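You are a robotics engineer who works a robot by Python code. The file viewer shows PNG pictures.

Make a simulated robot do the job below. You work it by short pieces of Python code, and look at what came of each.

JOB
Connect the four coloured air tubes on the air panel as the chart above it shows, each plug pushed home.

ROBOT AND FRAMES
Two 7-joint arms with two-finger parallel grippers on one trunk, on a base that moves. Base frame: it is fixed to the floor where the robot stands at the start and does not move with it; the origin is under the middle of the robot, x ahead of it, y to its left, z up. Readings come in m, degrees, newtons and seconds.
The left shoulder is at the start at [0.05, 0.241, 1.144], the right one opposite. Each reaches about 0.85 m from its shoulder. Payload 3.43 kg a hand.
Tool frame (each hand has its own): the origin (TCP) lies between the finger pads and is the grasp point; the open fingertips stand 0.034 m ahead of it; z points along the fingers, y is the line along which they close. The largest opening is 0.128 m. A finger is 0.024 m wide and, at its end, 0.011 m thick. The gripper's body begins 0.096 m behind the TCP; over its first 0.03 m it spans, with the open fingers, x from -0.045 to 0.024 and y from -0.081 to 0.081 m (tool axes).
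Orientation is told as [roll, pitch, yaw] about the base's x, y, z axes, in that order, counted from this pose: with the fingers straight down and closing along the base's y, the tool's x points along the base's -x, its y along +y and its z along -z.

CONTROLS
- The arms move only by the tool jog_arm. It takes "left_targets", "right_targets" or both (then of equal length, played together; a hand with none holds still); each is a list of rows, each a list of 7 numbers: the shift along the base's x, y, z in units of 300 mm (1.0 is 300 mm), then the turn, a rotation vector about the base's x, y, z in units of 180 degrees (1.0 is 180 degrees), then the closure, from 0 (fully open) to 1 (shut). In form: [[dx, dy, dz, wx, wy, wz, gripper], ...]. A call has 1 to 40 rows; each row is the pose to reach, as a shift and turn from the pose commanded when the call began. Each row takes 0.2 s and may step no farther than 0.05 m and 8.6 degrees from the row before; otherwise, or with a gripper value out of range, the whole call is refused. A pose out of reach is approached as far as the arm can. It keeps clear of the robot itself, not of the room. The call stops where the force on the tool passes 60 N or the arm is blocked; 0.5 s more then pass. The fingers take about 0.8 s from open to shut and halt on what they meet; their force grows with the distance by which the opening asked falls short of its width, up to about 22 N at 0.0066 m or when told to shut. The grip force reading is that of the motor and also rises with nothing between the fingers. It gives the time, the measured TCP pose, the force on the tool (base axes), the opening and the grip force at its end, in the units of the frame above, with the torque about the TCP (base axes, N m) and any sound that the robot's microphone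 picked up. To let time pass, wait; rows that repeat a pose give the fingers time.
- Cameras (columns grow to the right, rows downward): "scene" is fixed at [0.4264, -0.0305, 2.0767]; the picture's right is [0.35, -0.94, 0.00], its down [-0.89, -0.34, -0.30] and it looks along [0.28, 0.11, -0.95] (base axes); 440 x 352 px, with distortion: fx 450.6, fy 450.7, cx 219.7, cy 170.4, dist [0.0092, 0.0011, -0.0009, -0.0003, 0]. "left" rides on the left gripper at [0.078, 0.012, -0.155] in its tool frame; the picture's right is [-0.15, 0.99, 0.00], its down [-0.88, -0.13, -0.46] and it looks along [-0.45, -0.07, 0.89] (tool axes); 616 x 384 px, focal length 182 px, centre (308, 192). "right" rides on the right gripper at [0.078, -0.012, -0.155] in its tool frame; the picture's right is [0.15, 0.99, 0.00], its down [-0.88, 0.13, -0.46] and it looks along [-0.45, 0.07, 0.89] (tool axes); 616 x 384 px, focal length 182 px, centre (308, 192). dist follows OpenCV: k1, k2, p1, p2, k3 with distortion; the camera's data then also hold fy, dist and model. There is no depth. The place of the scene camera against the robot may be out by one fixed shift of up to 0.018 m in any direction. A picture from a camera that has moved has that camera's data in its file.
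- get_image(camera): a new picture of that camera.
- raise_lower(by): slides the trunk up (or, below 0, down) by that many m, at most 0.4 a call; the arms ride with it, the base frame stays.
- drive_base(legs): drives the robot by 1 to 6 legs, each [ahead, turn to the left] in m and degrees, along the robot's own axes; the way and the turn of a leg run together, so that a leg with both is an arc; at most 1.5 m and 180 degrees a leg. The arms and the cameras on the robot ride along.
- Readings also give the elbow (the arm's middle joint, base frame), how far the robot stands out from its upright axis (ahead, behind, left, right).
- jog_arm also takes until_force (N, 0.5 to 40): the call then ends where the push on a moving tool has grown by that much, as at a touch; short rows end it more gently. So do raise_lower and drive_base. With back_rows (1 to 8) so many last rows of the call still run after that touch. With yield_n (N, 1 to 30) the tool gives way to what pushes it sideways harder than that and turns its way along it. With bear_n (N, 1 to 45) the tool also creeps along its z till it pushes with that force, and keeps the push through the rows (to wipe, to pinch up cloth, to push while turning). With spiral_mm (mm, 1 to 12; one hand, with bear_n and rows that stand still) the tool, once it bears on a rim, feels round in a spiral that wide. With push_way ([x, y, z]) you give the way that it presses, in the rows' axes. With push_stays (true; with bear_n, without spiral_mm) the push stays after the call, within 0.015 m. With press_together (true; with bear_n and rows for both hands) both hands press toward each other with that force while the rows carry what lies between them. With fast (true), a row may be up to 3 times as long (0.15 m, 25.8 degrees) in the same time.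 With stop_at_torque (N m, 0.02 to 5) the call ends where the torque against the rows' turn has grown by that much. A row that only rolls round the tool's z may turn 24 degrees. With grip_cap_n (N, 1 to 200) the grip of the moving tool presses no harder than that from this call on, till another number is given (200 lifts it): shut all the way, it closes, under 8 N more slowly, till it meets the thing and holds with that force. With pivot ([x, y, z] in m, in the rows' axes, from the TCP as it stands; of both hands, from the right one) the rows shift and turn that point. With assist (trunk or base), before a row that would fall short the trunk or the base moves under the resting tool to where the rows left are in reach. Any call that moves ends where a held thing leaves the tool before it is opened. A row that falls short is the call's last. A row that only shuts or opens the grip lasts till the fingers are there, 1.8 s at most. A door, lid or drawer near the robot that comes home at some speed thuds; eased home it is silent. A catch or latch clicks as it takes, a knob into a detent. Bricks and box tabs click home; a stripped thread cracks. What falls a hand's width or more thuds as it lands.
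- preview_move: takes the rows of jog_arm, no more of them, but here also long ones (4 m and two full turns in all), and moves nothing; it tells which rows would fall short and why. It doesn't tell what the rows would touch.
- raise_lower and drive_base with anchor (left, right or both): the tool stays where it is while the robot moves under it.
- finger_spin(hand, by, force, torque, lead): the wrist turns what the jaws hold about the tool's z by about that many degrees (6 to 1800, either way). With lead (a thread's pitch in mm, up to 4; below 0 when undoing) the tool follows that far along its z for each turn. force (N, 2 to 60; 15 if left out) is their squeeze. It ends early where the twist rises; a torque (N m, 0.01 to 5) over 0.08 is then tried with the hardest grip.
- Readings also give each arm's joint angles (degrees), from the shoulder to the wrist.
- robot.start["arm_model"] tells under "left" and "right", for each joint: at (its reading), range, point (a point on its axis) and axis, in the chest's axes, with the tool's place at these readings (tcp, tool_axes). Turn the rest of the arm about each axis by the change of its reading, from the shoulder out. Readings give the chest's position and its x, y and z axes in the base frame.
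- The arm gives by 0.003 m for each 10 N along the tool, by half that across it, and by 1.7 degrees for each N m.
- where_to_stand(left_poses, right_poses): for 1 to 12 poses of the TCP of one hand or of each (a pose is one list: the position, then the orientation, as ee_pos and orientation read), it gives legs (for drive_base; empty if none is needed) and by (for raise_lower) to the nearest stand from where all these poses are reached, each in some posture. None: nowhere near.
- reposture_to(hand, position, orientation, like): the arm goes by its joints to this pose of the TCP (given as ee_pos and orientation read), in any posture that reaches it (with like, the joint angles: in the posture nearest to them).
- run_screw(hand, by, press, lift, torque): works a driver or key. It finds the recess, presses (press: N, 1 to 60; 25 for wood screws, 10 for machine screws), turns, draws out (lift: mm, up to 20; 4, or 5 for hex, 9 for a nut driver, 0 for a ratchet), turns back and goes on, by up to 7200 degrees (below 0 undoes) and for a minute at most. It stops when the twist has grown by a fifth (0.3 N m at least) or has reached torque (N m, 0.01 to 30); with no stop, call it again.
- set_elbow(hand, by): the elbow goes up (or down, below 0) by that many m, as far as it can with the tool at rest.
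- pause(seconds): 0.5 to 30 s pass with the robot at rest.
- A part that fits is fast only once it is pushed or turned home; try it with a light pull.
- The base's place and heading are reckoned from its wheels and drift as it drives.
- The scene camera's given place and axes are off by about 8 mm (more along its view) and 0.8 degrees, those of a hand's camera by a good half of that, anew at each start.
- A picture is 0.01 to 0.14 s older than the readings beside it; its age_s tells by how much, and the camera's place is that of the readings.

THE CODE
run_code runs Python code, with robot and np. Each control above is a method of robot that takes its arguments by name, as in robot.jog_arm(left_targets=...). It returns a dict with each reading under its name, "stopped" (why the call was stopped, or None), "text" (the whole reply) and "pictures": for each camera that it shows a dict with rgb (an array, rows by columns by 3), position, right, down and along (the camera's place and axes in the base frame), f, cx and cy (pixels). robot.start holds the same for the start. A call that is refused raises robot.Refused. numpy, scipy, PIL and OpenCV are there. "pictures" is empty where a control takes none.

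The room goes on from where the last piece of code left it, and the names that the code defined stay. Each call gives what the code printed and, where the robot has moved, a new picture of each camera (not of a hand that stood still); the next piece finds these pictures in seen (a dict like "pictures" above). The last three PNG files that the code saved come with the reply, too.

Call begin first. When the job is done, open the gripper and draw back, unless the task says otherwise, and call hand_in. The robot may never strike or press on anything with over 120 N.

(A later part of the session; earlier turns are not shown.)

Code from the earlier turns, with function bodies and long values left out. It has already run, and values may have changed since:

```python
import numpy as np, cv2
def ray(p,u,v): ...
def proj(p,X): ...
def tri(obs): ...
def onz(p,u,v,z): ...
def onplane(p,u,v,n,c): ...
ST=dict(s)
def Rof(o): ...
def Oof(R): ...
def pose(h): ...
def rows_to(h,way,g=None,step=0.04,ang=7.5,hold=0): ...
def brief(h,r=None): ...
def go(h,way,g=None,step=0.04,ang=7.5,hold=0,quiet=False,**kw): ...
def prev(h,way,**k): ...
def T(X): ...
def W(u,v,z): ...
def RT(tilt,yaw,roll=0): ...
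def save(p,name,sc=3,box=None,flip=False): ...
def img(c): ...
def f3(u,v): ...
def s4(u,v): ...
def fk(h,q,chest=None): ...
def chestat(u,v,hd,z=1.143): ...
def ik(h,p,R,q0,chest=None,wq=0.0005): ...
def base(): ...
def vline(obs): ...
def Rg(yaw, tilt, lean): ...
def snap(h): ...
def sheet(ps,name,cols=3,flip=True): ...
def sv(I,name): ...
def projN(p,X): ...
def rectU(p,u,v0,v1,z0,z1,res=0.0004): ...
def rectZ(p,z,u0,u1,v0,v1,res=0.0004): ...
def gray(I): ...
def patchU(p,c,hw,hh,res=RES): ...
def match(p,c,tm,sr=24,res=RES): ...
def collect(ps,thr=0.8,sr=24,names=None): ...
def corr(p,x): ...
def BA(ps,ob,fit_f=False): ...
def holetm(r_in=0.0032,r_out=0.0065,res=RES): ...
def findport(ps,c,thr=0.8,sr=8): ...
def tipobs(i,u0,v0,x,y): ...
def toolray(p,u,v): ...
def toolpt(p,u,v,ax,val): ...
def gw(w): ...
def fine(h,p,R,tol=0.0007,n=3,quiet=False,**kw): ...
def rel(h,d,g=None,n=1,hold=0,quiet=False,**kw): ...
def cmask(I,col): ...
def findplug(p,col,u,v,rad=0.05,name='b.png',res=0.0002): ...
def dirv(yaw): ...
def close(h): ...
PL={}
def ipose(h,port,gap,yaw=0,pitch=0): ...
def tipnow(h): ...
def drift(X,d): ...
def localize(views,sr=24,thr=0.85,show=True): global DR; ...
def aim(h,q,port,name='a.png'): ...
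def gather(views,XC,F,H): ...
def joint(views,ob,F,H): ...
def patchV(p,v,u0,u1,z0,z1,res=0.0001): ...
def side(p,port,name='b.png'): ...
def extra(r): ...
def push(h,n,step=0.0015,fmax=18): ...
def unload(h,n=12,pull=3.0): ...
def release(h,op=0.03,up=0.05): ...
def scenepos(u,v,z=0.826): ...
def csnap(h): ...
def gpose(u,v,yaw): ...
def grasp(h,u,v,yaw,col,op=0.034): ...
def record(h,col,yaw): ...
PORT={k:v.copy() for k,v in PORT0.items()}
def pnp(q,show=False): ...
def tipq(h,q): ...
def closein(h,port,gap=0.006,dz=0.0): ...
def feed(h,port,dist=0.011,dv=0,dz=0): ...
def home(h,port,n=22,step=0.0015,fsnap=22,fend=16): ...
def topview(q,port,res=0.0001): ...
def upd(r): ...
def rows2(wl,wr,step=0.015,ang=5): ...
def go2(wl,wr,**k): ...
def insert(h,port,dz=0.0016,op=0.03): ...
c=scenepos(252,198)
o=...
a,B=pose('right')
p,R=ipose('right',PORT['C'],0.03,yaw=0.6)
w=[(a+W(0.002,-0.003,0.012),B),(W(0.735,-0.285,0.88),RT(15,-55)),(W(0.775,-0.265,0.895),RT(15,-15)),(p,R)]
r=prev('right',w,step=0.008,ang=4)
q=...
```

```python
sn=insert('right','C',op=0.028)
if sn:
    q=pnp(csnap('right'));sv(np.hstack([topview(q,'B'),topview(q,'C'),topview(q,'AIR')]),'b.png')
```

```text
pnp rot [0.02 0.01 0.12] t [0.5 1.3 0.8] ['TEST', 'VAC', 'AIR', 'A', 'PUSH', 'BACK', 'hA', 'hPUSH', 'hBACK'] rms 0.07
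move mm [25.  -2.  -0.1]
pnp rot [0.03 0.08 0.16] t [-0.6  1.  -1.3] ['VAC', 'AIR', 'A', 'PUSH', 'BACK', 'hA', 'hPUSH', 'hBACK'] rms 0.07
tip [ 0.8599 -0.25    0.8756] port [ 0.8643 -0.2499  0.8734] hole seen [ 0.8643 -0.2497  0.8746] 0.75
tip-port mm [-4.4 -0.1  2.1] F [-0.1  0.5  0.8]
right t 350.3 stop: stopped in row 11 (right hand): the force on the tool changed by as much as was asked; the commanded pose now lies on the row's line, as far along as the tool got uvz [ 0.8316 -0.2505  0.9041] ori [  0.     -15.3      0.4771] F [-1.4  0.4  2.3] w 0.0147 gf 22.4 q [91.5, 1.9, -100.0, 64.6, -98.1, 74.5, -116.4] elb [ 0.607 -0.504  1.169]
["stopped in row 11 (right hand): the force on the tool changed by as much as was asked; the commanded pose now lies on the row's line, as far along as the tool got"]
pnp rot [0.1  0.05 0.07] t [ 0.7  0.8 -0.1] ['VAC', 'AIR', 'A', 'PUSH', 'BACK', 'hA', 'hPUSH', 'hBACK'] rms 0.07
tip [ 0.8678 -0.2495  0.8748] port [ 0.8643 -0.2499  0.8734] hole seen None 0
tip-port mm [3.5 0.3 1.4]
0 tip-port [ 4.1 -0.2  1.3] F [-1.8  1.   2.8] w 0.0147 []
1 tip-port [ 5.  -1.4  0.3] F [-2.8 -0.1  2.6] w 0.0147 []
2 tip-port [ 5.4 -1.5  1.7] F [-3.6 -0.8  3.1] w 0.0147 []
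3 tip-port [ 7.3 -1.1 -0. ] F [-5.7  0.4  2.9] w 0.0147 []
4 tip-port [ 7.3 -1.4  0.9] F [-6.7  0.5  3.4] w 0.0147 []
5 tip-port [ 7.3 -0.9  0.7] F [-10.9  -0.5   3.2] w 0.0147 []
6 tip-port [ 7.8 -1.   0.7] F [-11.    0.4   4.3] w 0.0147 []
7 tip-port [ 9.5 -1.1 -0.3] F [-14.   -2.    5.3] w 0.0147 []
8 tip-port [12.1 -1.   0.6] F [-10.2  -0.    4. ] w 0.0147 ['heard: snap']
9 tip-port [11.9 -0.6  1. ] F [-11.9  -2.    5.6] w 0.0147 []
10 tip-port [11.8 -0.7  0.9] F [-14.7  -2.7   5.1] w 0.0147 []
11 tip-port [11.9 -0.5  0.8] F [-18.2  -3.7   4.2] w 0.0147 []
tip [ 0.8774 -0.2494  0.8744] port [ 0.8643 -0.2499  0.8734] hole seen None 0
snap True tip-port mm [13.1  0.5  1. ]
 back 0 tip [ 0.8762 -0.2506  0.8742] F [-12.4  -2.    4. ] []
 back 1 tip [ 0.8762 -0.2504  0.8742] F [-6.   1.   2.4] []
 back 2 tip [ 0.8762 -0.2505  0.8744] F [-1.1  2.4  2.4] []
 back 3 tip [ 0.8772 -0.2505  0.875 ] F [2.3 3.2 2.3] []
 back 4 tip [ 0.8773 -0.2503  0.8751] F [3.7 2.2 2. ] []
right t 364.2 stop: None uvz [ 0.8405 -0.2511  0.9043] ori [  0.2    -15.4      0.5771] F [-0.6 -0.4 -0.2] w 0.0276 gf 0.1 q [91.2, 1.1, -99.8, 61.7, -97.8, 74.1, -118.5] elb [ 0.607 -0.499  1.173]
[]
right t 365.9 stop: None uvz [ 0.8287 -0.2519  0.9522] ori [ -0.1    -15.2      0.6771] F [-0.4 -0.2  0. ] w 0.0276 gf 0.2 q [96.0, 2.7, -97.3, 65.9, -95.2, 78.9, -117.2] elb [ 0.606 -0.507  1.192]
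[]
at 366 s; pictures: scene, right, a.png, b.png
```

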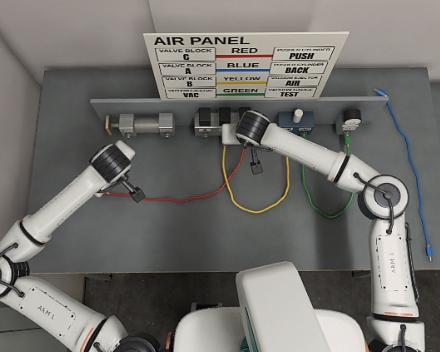

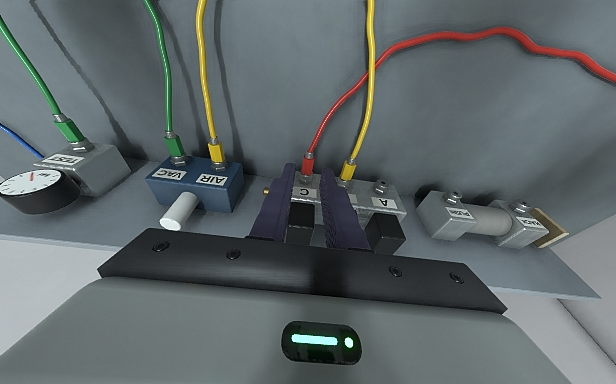

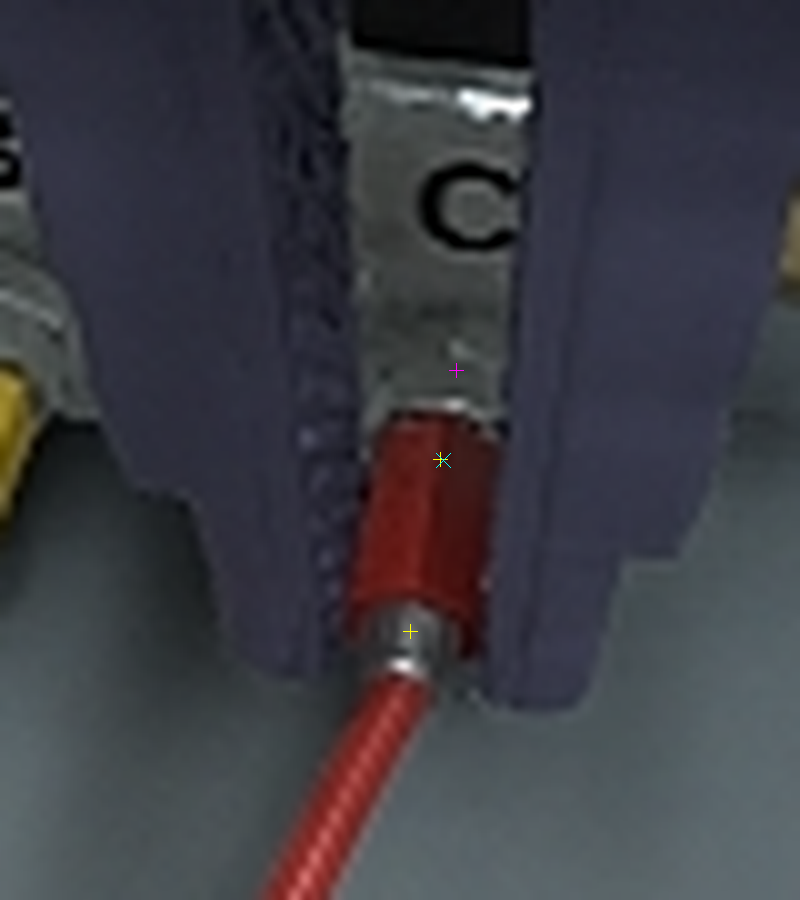

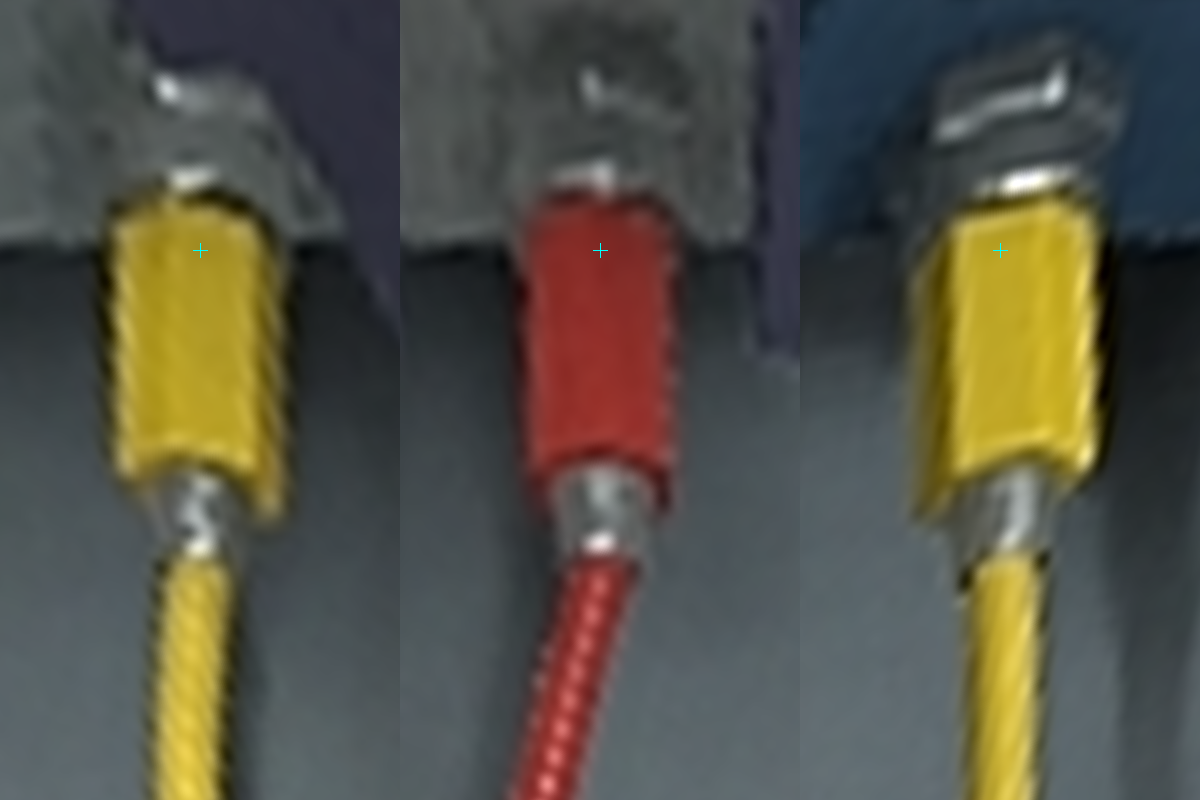

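```python
go('right',[(W(0.79,-0.30,0.99),RT(18,0)),(W(0.73,-0.50,1.0),RT(20,-20))],step=0.025,g=gw(0.04))
w=[(W(0.715,0.17,0.925),RT(15,85))]
r=prev('left',w)
if 'every row' in r['text']:
    go('left',w,g=gw(0.04),step=0.02,hold=2)
    q=csnap('left');o=findplug(q,'red',0.715,0.17,rad=0.06)
```

```text
right t 368.8 stop: None uvz [ 0.7307 -0.501   0.9999] ori [  0.1    -19.7    -20.0229] F [-0.4 -0.4  0.1] w 0.0396 gf 0.0 q [106.1, 49.4, -98.9, 114.5, -98.8, 86.4, -95.8] elb [ 0.502 -0.732  1.226]
every row is in reach
left t 370.5 stop: None uvz [0.7155 0.1688 0.9239] ori [  0.     -15.      85.1771] F [0.3 0.3 0.3] w 0.0396 gf 0.0 q [84.9, 67.5, -86.3, 99.2, -105.4, 96.3, -63.0] elb [0.446 0.253 1.157]
red u,v,yaw(mod180),len,wid (np.float64(0.718), np.float64(0.1515), -104.7, 0.0258, 0.0144)
at 371 s; pictures: scene, right, left, b.png
```

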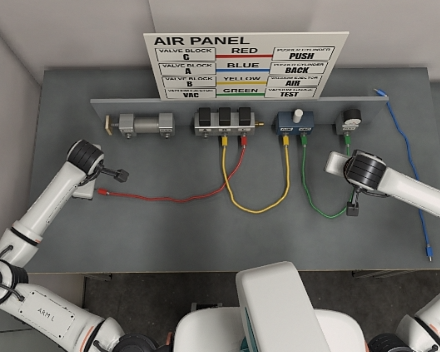

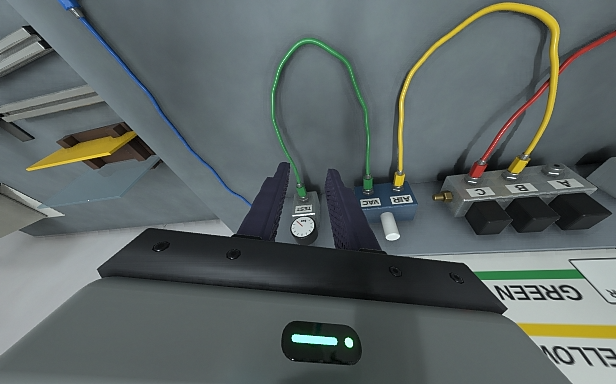

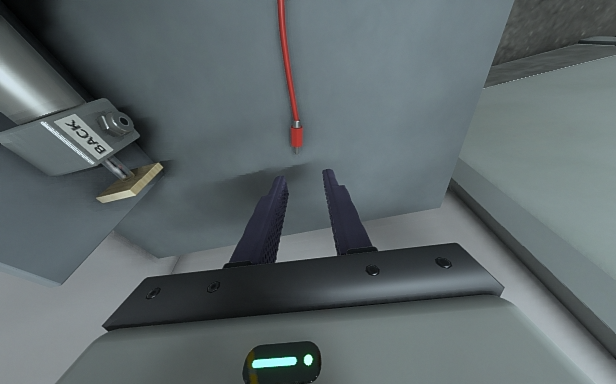

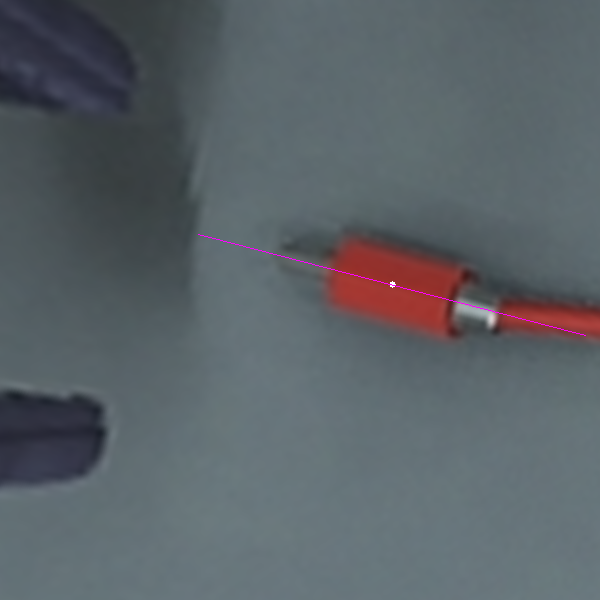

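```python
def seat(h):
    r=rel(h,W(0,0,-0.004),n=4,until_force=2.5)
    rel(h,W(0,0,0.0005),hold=1,quiet=True)
q=grasp('left',o[0],o[1],75.3,'red');seat('left')
q=close('left');record('left','red',75.3)
a,B=pose('left')
p,R=ipose('left',PORT['PUSH'],0.03,yaw=0.6)
w=[(a+W(0,-0.008,0.04),B),(W(0.74,0.04,0.905),RT(15,35)),(W(0.775,-0.02,0.905),RT(15,8)),(p,R)]
r=prev('left',w,step=0.01,ang=4)
if 'every row' in r['text'] and ST['left_gripper_width']>0.013:
    go('left',w,step=0.01,ang=4,hold=2)
    q=pnp(csnap('left'),True);aim('left',q,'PUSH')
```

```text
left t 374.9 stop: None uvz [0.7145 0.138  0.8572] ori [  0.     -14.7     75.2771] F [-0.4  0.1  0.7] w 0.0338 gf 0.0 q [77.5, 65.4, -89.3, 101.9, -110.9, 86.6, -65.2] elb [0.451 0.247 1.137]
err mm [0.1 0.4 0.2]
red u,v,yaw(mod180),len,wid (np.float64(0.718), np.float64(0.152), -106.8, 0.0252, 0.0145)
detected centre in tool [-0.0077 -0.0001  0.032 ]
left t 376.2 stop: stopped in row 4 (left hand): the force on the tool changed by as much as was asked; the commanded pose now lies on the row's line, as far along as the tool got uvz [0.7139 0.1377 0.8559] ori [  0.     -14.7     75.2771] F [0.7 0.5 0.6] w 0.0338 gf 0.0 q [77.3, 65.4, -89.3, 101.9, -111.0, 86.5, -65.2] elb [0.453 0.247 1.134]
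left t 378.4 stop: None uvz [0.7138 0.1371 0.8563] ori [  0.     -14.7     75.2771] F [ 0.3 -0.2 -0.4] w 0.0146 gf 22.1 q [77.4, 65.4, -89.3, 102.0, -110.9, 86.6, -65.1] elb [0.455 0.247 1.137]
red u,v,yaw(mod180),len,wid (np.float64(0.7172), np.float64(0.1519), -107.4, 0.0248, 0.0132)
detected centre in tool [-0.0077  0.0005  0.032 ]
(array([-0.0034,  0.0005,  0.0309]), array([-0.9659,  0.    ,  0.2588]))
every row is in reach
left t 384.1 stop: None uvz [ 0.7944 -0.0305  0.9031] ori [  0.     -15.2      0.8771] F [-0.7 -0.3  0.1] w 0.0146 gf 21.4 q [82.2, 48.0, -86.3, 98.3, -107.6, 79.4, -126.8] elb [0.53  0.187 1.139]
pnp rot [-0.16  0.03  0.05] t [-0.4  0.9 -0.8] ['VAC', 'AIR', 'A', 'B', 'C', 'BACK', 'hA', 'hPUSH', 'hBACK'] rms 0.07
tip [ 0.8329 -0.0307  0.8739] port [ 0.8616 -0.0306  0.8739] hole seen [ 0.8616 -0.031   0.8738] 0.86
at 384 s; pictures: scene, left, c.png, b.png, a.png
```

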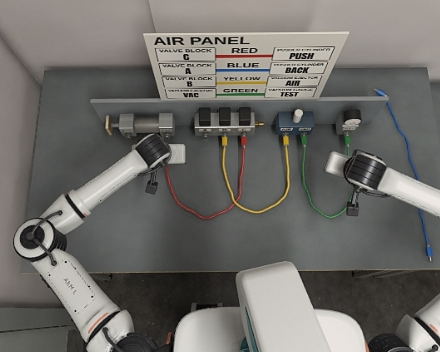

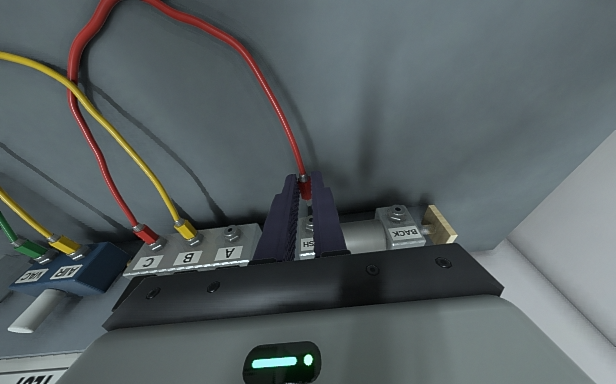

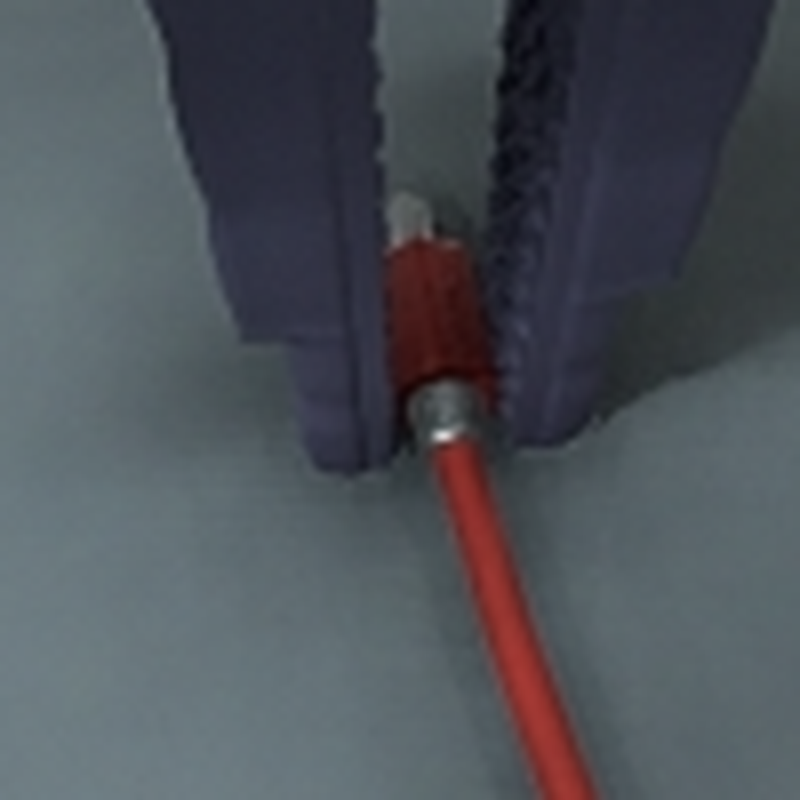

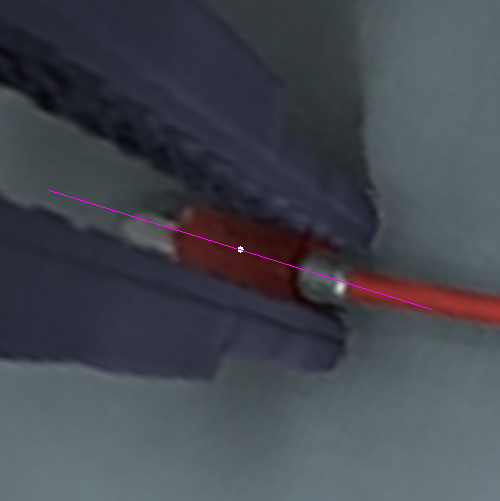

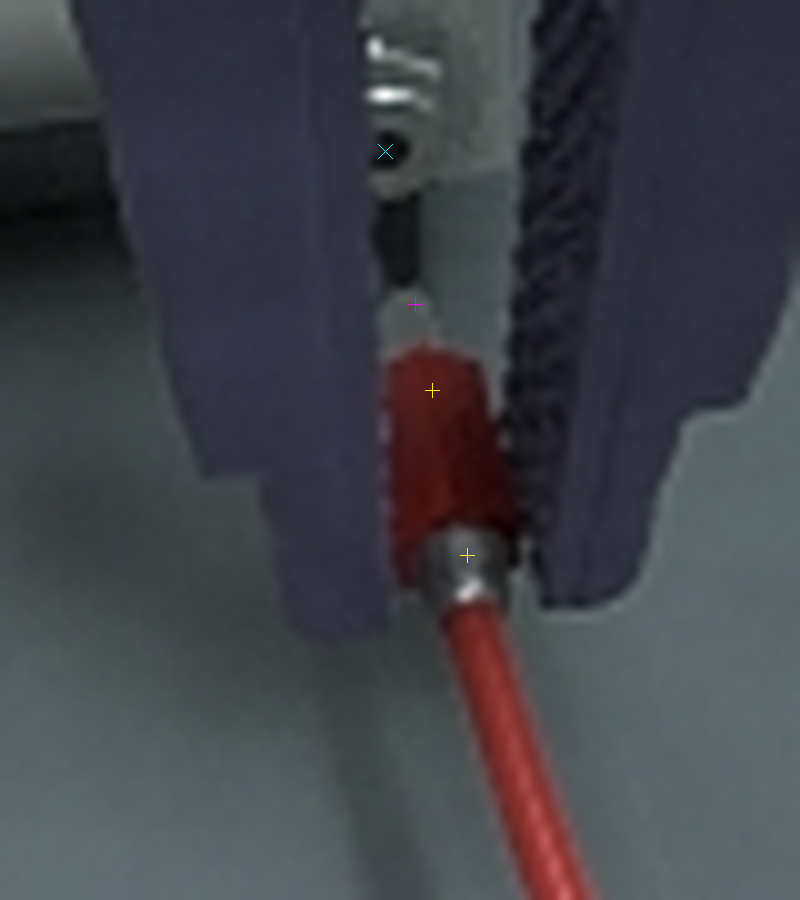

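```python
PL['left'][0][1]=0.001
sn=insert('left','PUSH',dz=0.0018)
if sn:
    q=pnp(csnap('left'));sv(np.hstack([topview(q,'PUSH'),topview(q,'B'),topview(q,'C')]),'b.png')
```

```text
pnp rot [-0.16  0.03  0.05] t [-0.4  0.9 -0.8] ['VAC', 'AIR', 'A', 'B', 'C', 'BACK', 'hA', 'hPUSH', 'hBACK'] rms 0.07
move mm [23.7 -0.4  1.7]
pnp rot [-0.08  0.02  0.02] t [-0.5  0.2 -0.2] ['VAC', 'AIR', 'A', 'B', 'C', 'BACK', 'hA', 'hBACK'] rms 0.05
tip [ 0.8555 -0.0302  0.8763] port [ 0.8616 -0.0306  0.8739] hole seen [ 0.8616 -0.0309  0.8753] 0.81
tip-port mm [-6.   0.4  2.5] F [-0.5 -0.2 -0.2]
left t 389.6 stop: stopped in row 12 (left hand): the force on the tool changed by as much as was asked; the commanded pose now lies on the row's line, as far along as the tool got uvz [ 0.829  -0.0322  0.9048] ori [ -0.1    -14.9      0.2771] F [-1.5 -1.1 -0.9] w 0.0146 gf 22.3 q [82.6, 43.6, -85.8, 89.0, -106.2, 78.8, -132.4] elb [0.546 0.173 1.142]
["stopped in row 12 (left hand): the force on the tool changed by as much as was asked; the commanded pose now lies on the row's line, as far along as the tool got"]
pnp rot [-0.01  0.01  0.07] t [-0.7  0.2 -0.9] ['AIR', 'A', 'B', 'C', 'BACK', 'hA', 'hBACK'] rms 0.05
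tip [ 0.8654 -0.0309  0.8748] port [ 0.8616 -0.0306  0.8739] hole seen None 0
tip-port mm [ 3.8 -0.2  1. ]
0 tip-port [ 4.6 -0.3  1.9] F [-4.6 -0.2  0.7] w 0.0146 []
1 tip-port [5.5 0.5 1.1] F [-3.8 -2.2 -0.5] w 0.0146 []
2 tip-port [6.6 0.8 0.5] F [-5.6 -1.7  0.3] w 0.0146 []
3 tip-port [6.8 0.8 0.5] F [-5.6 -0.9  1.5] w 0.0146 []
4 tip-port [8.4 1.2 1.8] F [-9.5 -0.6  0. ] w 0.0146 []
5 tip-port [9.  1.1 1.9] F [-10.   -0.    2.9] w 0.0146 []
6 tip-port [9.7 0.9 1.1] F [-14.1   0.6   3.2] w 0.0146 []
7 tip-port [11.9  1.3  1.5] F [-9.9 -0.5  2.6] w 0.0146 ['heard: snap']
8 tip-port [13.1  1.9  1.7] F [-11.3  -0.4   2.4] w 0.0146 []
9 tip-port [13.1  1.8  1.7] F [-13.1  -1.5   3.7] w 0.0146 []
10 tip-port [13.2  1.7  1.6] F [-15.3  -0.2   4.1] w 0.0146 []
11 tip-port [13.2  1.7  1.6] F [-18.3  -0.8   4.2] w 0.0146 []
tip [ 0.8746 -0.0308  0.8747] port [ 0.8616 -0.0306  0.8739] hole seen None 0
snap True tip-port mm [13.  -0.1  0.8]
 back 0 tip [ 0.8749 -0.0288  0.8755] F [-13.5  -1.4   3.8] []
 back 1 tip [ 0.8748 -0.0288  0.8756] F [-8.  -0.2  0.9] []
 back 2 tip [ 0.8747 -0.0288  0.8755] F [-2.3  0.5 -0.3] []
 back 3 tip [ 0.8747 -0.0287  0.8756] F [-0.5  0.1 -0.2] []
 back 4 tip [ 0.8746 -0.0288  0.8756] F [ 2.6 -1.3 -0.9] []
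 back 5 tip [ 0.8744 -0.0304  0.8749] F [ 7.  -2.9 -1.6] []
left t 404.1 stop: None uvz [ 0.837  -0.0312  0.904 ] ori [  0.     -14.9      0.1771] F [ 0.5 -0.4  0.7] w 0.0299 gf 0.0 q [82.5, 42.3, -85.6, 86.3, -106.1, 78.5, -133.8] elb [0.549 0.166 1.139]
[]
left t 405.9 stop: None uvz [ 0.8247 -0.0295  0.9514] ori [  0.     -14.9      0.1771] F [-0.8 -0.1  0. ] w 0.0299 gf 0.0 q [87.0, 44.2, -83.4, 90.2, -103.1, 84.2, -132.9] elb [0.545 0.173 1.159]
[]
at 406 s; pictures: scene, left, a.png, b.png
```

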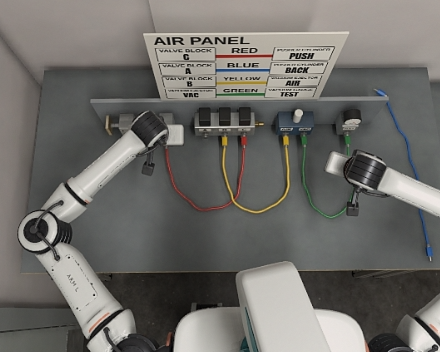

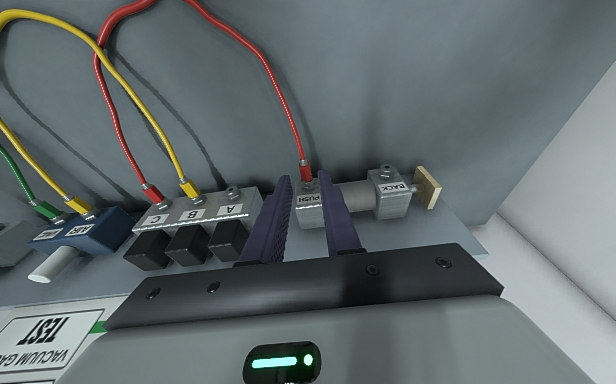

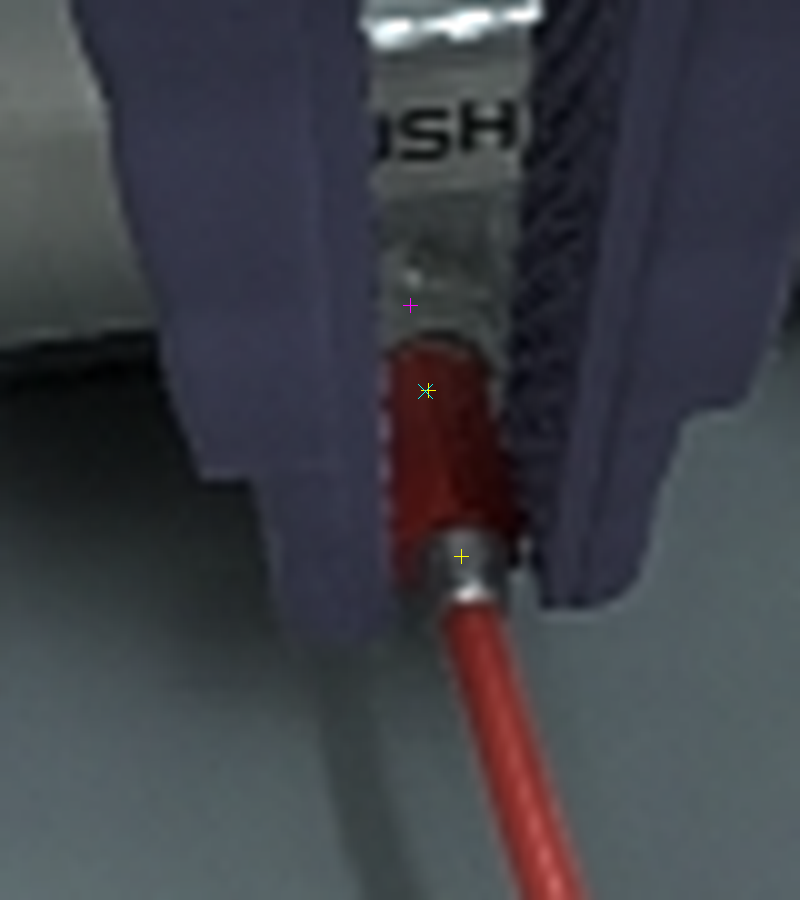

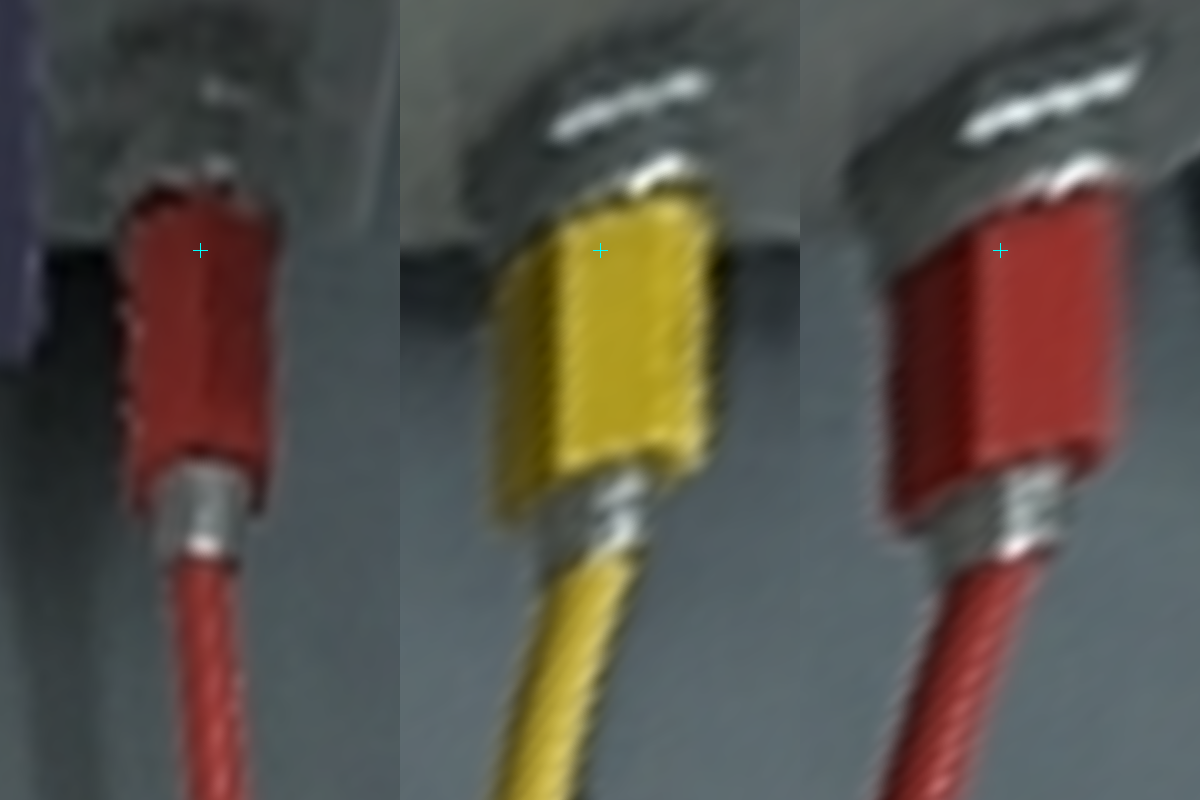

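```python
go('left',[(W(0.79,0.0,0.99),RT(18,5)),(W(0.76,0.15,1.04),RT(20,45))],step=0.025,g=gw(0.04))
c=scenepos(413,168,0.823);print(c)
w=[(W(0.73,-0.66,0.99),RT(5,-100)),(W(c[0]-0.0,c[1],0.93),RT(0,-177))]
r=prev('right',w)
if 'every row' in r['text']:
    go('right',w,g=gw(0.03),step=0.02,hold=2)
    q=csnap('right');I=rectZ(q,0.823,1.10,0.62,-0.62,-0.86,0.0005);sv(I,'a.png')
    m=cmask(I,'blue')
    for u in (0.86,0.84,0.82,0.81,0.80,0.79,0.78,0.77,0.76):
        j=int((1.10-u)/0.0005);xs=np.nonzero(m[j])[0]
        if len(xs): print(u,round(-0.62-xs.mean()*0.0005,4),len(xs))
```

```text
left t 408.4 stop: None uvz [0.7591 0.149  1.0432] ori [ -0.1    -20.      45.1771] F [-0.4 -0.  -0.2] w 0.0399 gf 0.1 q [94.6, 65.2, -78.3, 99.5, -105.5, 101.2, -103.6] elb [0.458 0.247 1.185]
[ 0.7851 -0.7486  0.823 ]
every row is in reach
right t 413.3 stop: None uvz [ 0.7859 -0.7486  0.928 ] ori [  -0.2      -0.1    -176.8229] F [ 0.3 -0.1 -0.2] w 0.0296 gf 0.0 q [93.6, 55.5, -98.3, 61.6, -85.6, 86.4, 1.8] elb [ 0.486 -0.754  1.181]
0.86 -0.7402 12
0.84 -0.74 13
0.82 -0.7408 12
0.81 -0.7425 10
0.8 -0.746 8
0.79 -0.7488 12
0.78 -0.7508 12
0.77 -0.7532 9
0.76 -0.7548 12
at 413 s; pictures: scene, right, left, a.png
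```

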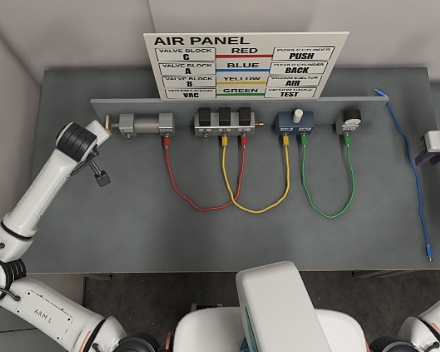

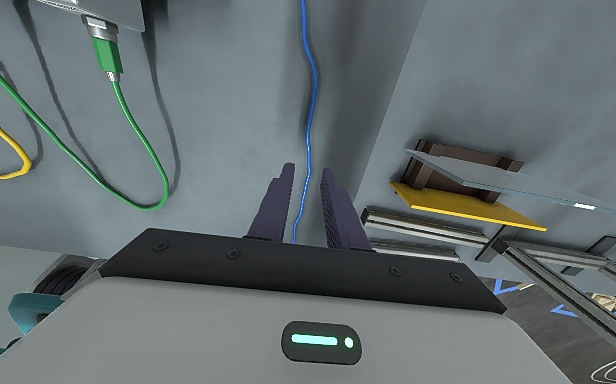

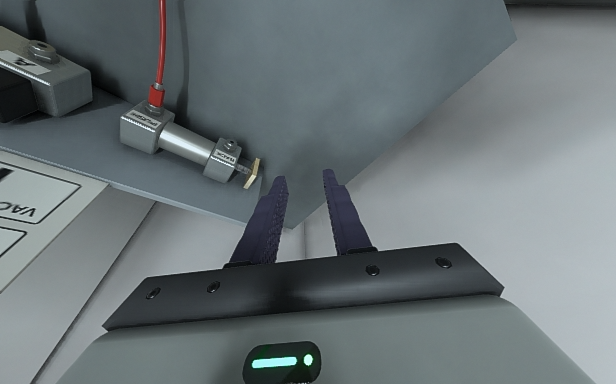

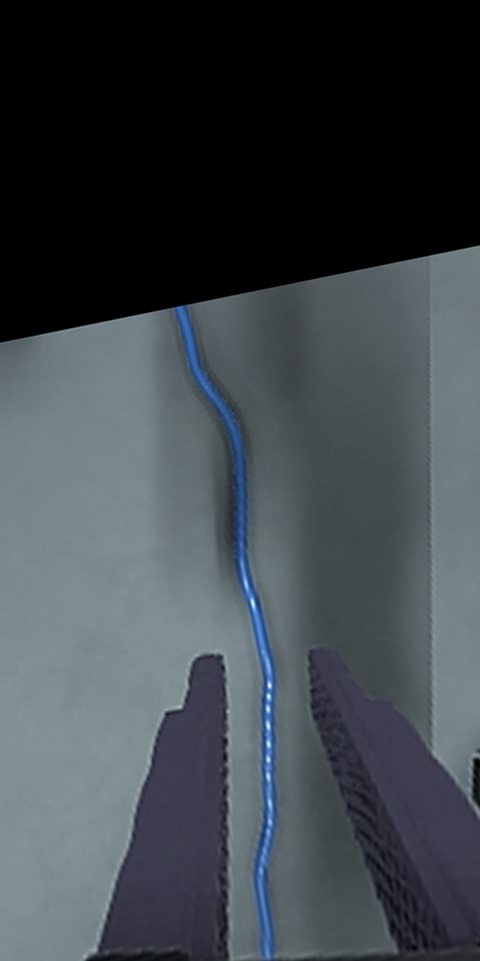

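```python
RV=RT(0,-166)
go('right',[(W(0.79,-0.7485,0.87),RV)],g=gw(0.024),step=0.015,hold=1,quiet=True)
r=go('right',[(W(0.79,-0.7485,0.85),RV)],step=0.0015,until_force=2.5)
r=rel('right',[0,0,0],g=1.0,hold=4,grip_cap_n=10)
q=csnap('right');save(q,'a.png',8,(260,130,360,230),flip=True)
if 0.002<r['right_gripper_width']<0.008:
    r=go('right',[(W(0.785,-0.7485,0.90),RV),(W(0.76,-0.75,1.04),RV)],step=0.01,hold=3)
    ql=csnap('left');save(img('scene'),'b.png',5,(280,40,440,300))
```

```text
right t 418.0 stop: stopped in row 14 (right hand): the force on the tool changed by as much as was asked; the commanded pose now lies on the row's line, as far along as the tool got uvz [ 0.7895 -0.7487  0.8532] ori [   0.2       0.3    -165.8229] F [-0.1 -0.6  0.4] w 0.024 gf 0.1 q [84.9, 53.2, -98.5, 58.1, -86.1, 77.4, -10.3] elb [ 0.492 -0.747  1.152]
right t 420.2 stop: None uvz [ 0.7894 -0.7491  0.8532] ori [  -0.2       0.4    -165.8229] F [ 0.4 -0.5 -0.2] w 0.0053 gf 10.1 q [84.8, 53.2, -98.2, 57.7, -85.7, 77.4, -10.8] elb [ 0.493 -0.747  1.151]
right t 424.9 stop: None uvz [ 0.7618 -0.7481  1.0404] ori [   0.2       0.     -166.3229] F [-0.2  0.6 -0.4] w 0.0053 gf 9.5 q [104.1, 58.6, -92.7, 66.5, -87.3, 101.6, -6.7] elb [ 0.467 -0.762  1.215]
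at 426 s; pictures: scene, right, a.png, b.png
```

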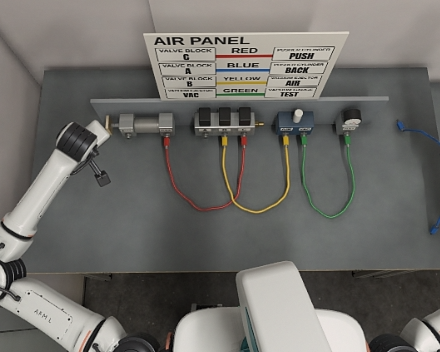

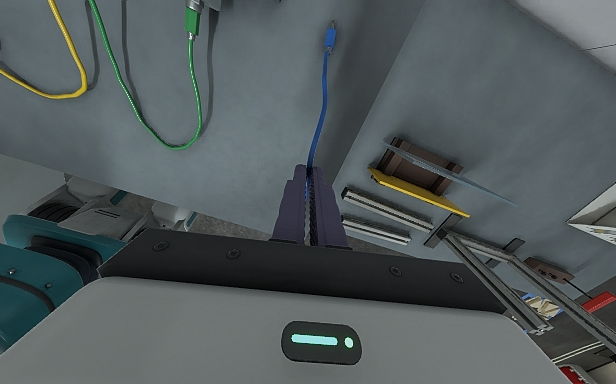

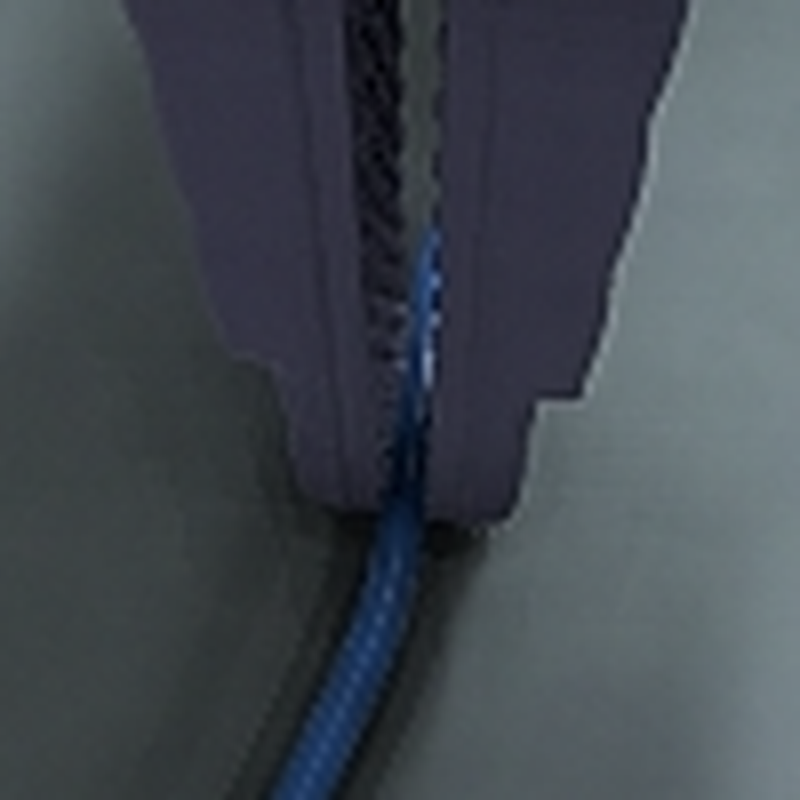

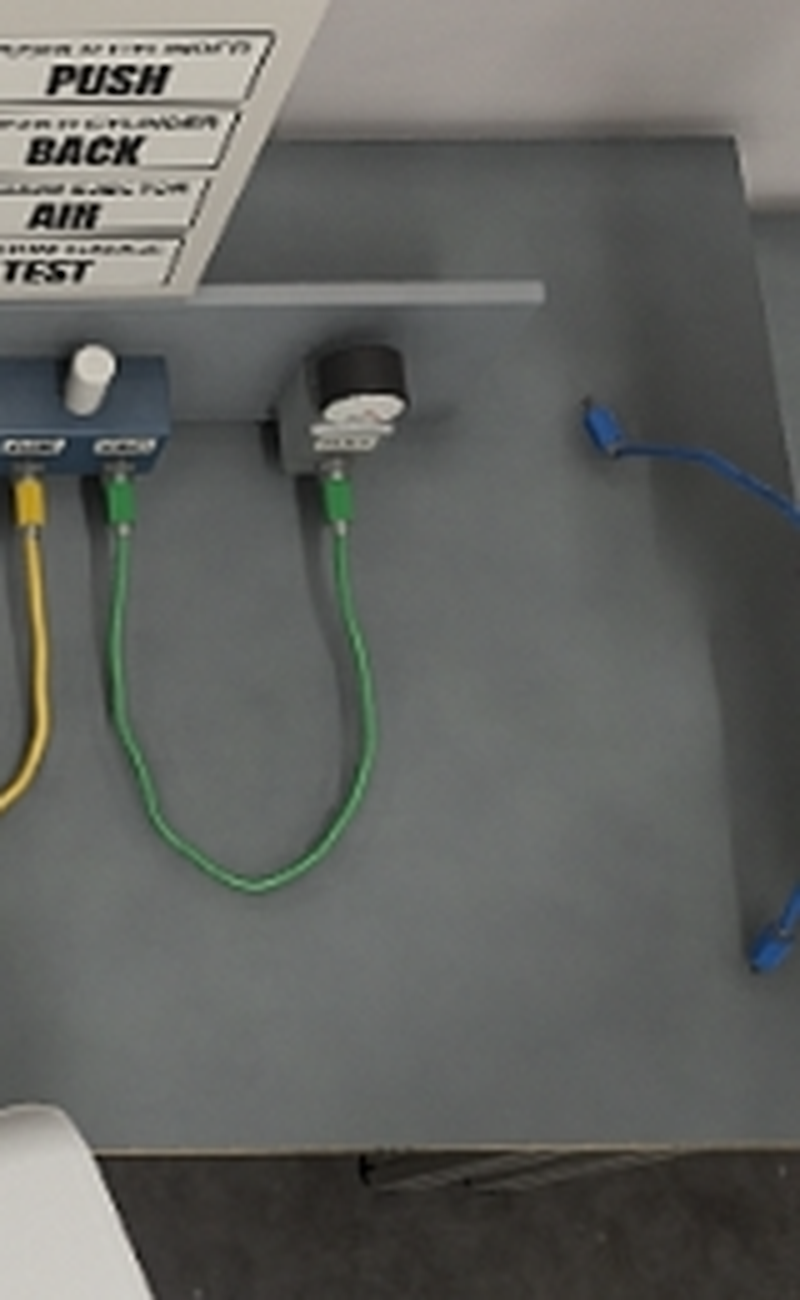

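```python
r=upd(robot.raise_lower(by=0.075));brief('right',r);print(extra(r))
w=[(W(0.62,-0.70,1.115),RT(0,-135)),(W(0.59,-0.55,1.115),RT(0,-85))]
r=prev('right',w,step=0.012,ang=4)
if 'every row' in r['text']:
    go('right',w,step=0.012,ang=4,hold=3)
    sv(cv2.resize(img('scene')['rgb'],None,fx=3,fy=3,interpolation=cv2.INTER_CUBIC),'b.png')
    save(img('left'),'a.png',3,flip=True)
```

```text
right t 427.0 stop: None uvz [ 0.7622 -0.7495  1.0974] ori [   0.1       0.     -166.3229] F [-0.9  0.4 -0.2] w 0.0053 gf 10.0 q [105.6, 58.5, -95.3, 66.4, -86.0, 100.7, -6.8] elb [ 0.467 -0.764  1.279]
['right hand out of reach, approached as far as the arm can: row 1']
every row is in reach
right t 433.8 stop: None uvz [ 0.589  -0.5492  1.115 ] ori [  0.3      0.     -85.0229] F [ 0.4 -0.1 -0.8] w 0.0053 gf 10.2 q [108.0, 68.0, -85.2, 125.3, -71.9, 103.2, -36.1] elb [ 0.42  -0.79   1.273]
at 436 s; pictures: scene, right, left, b.png, a.png
```

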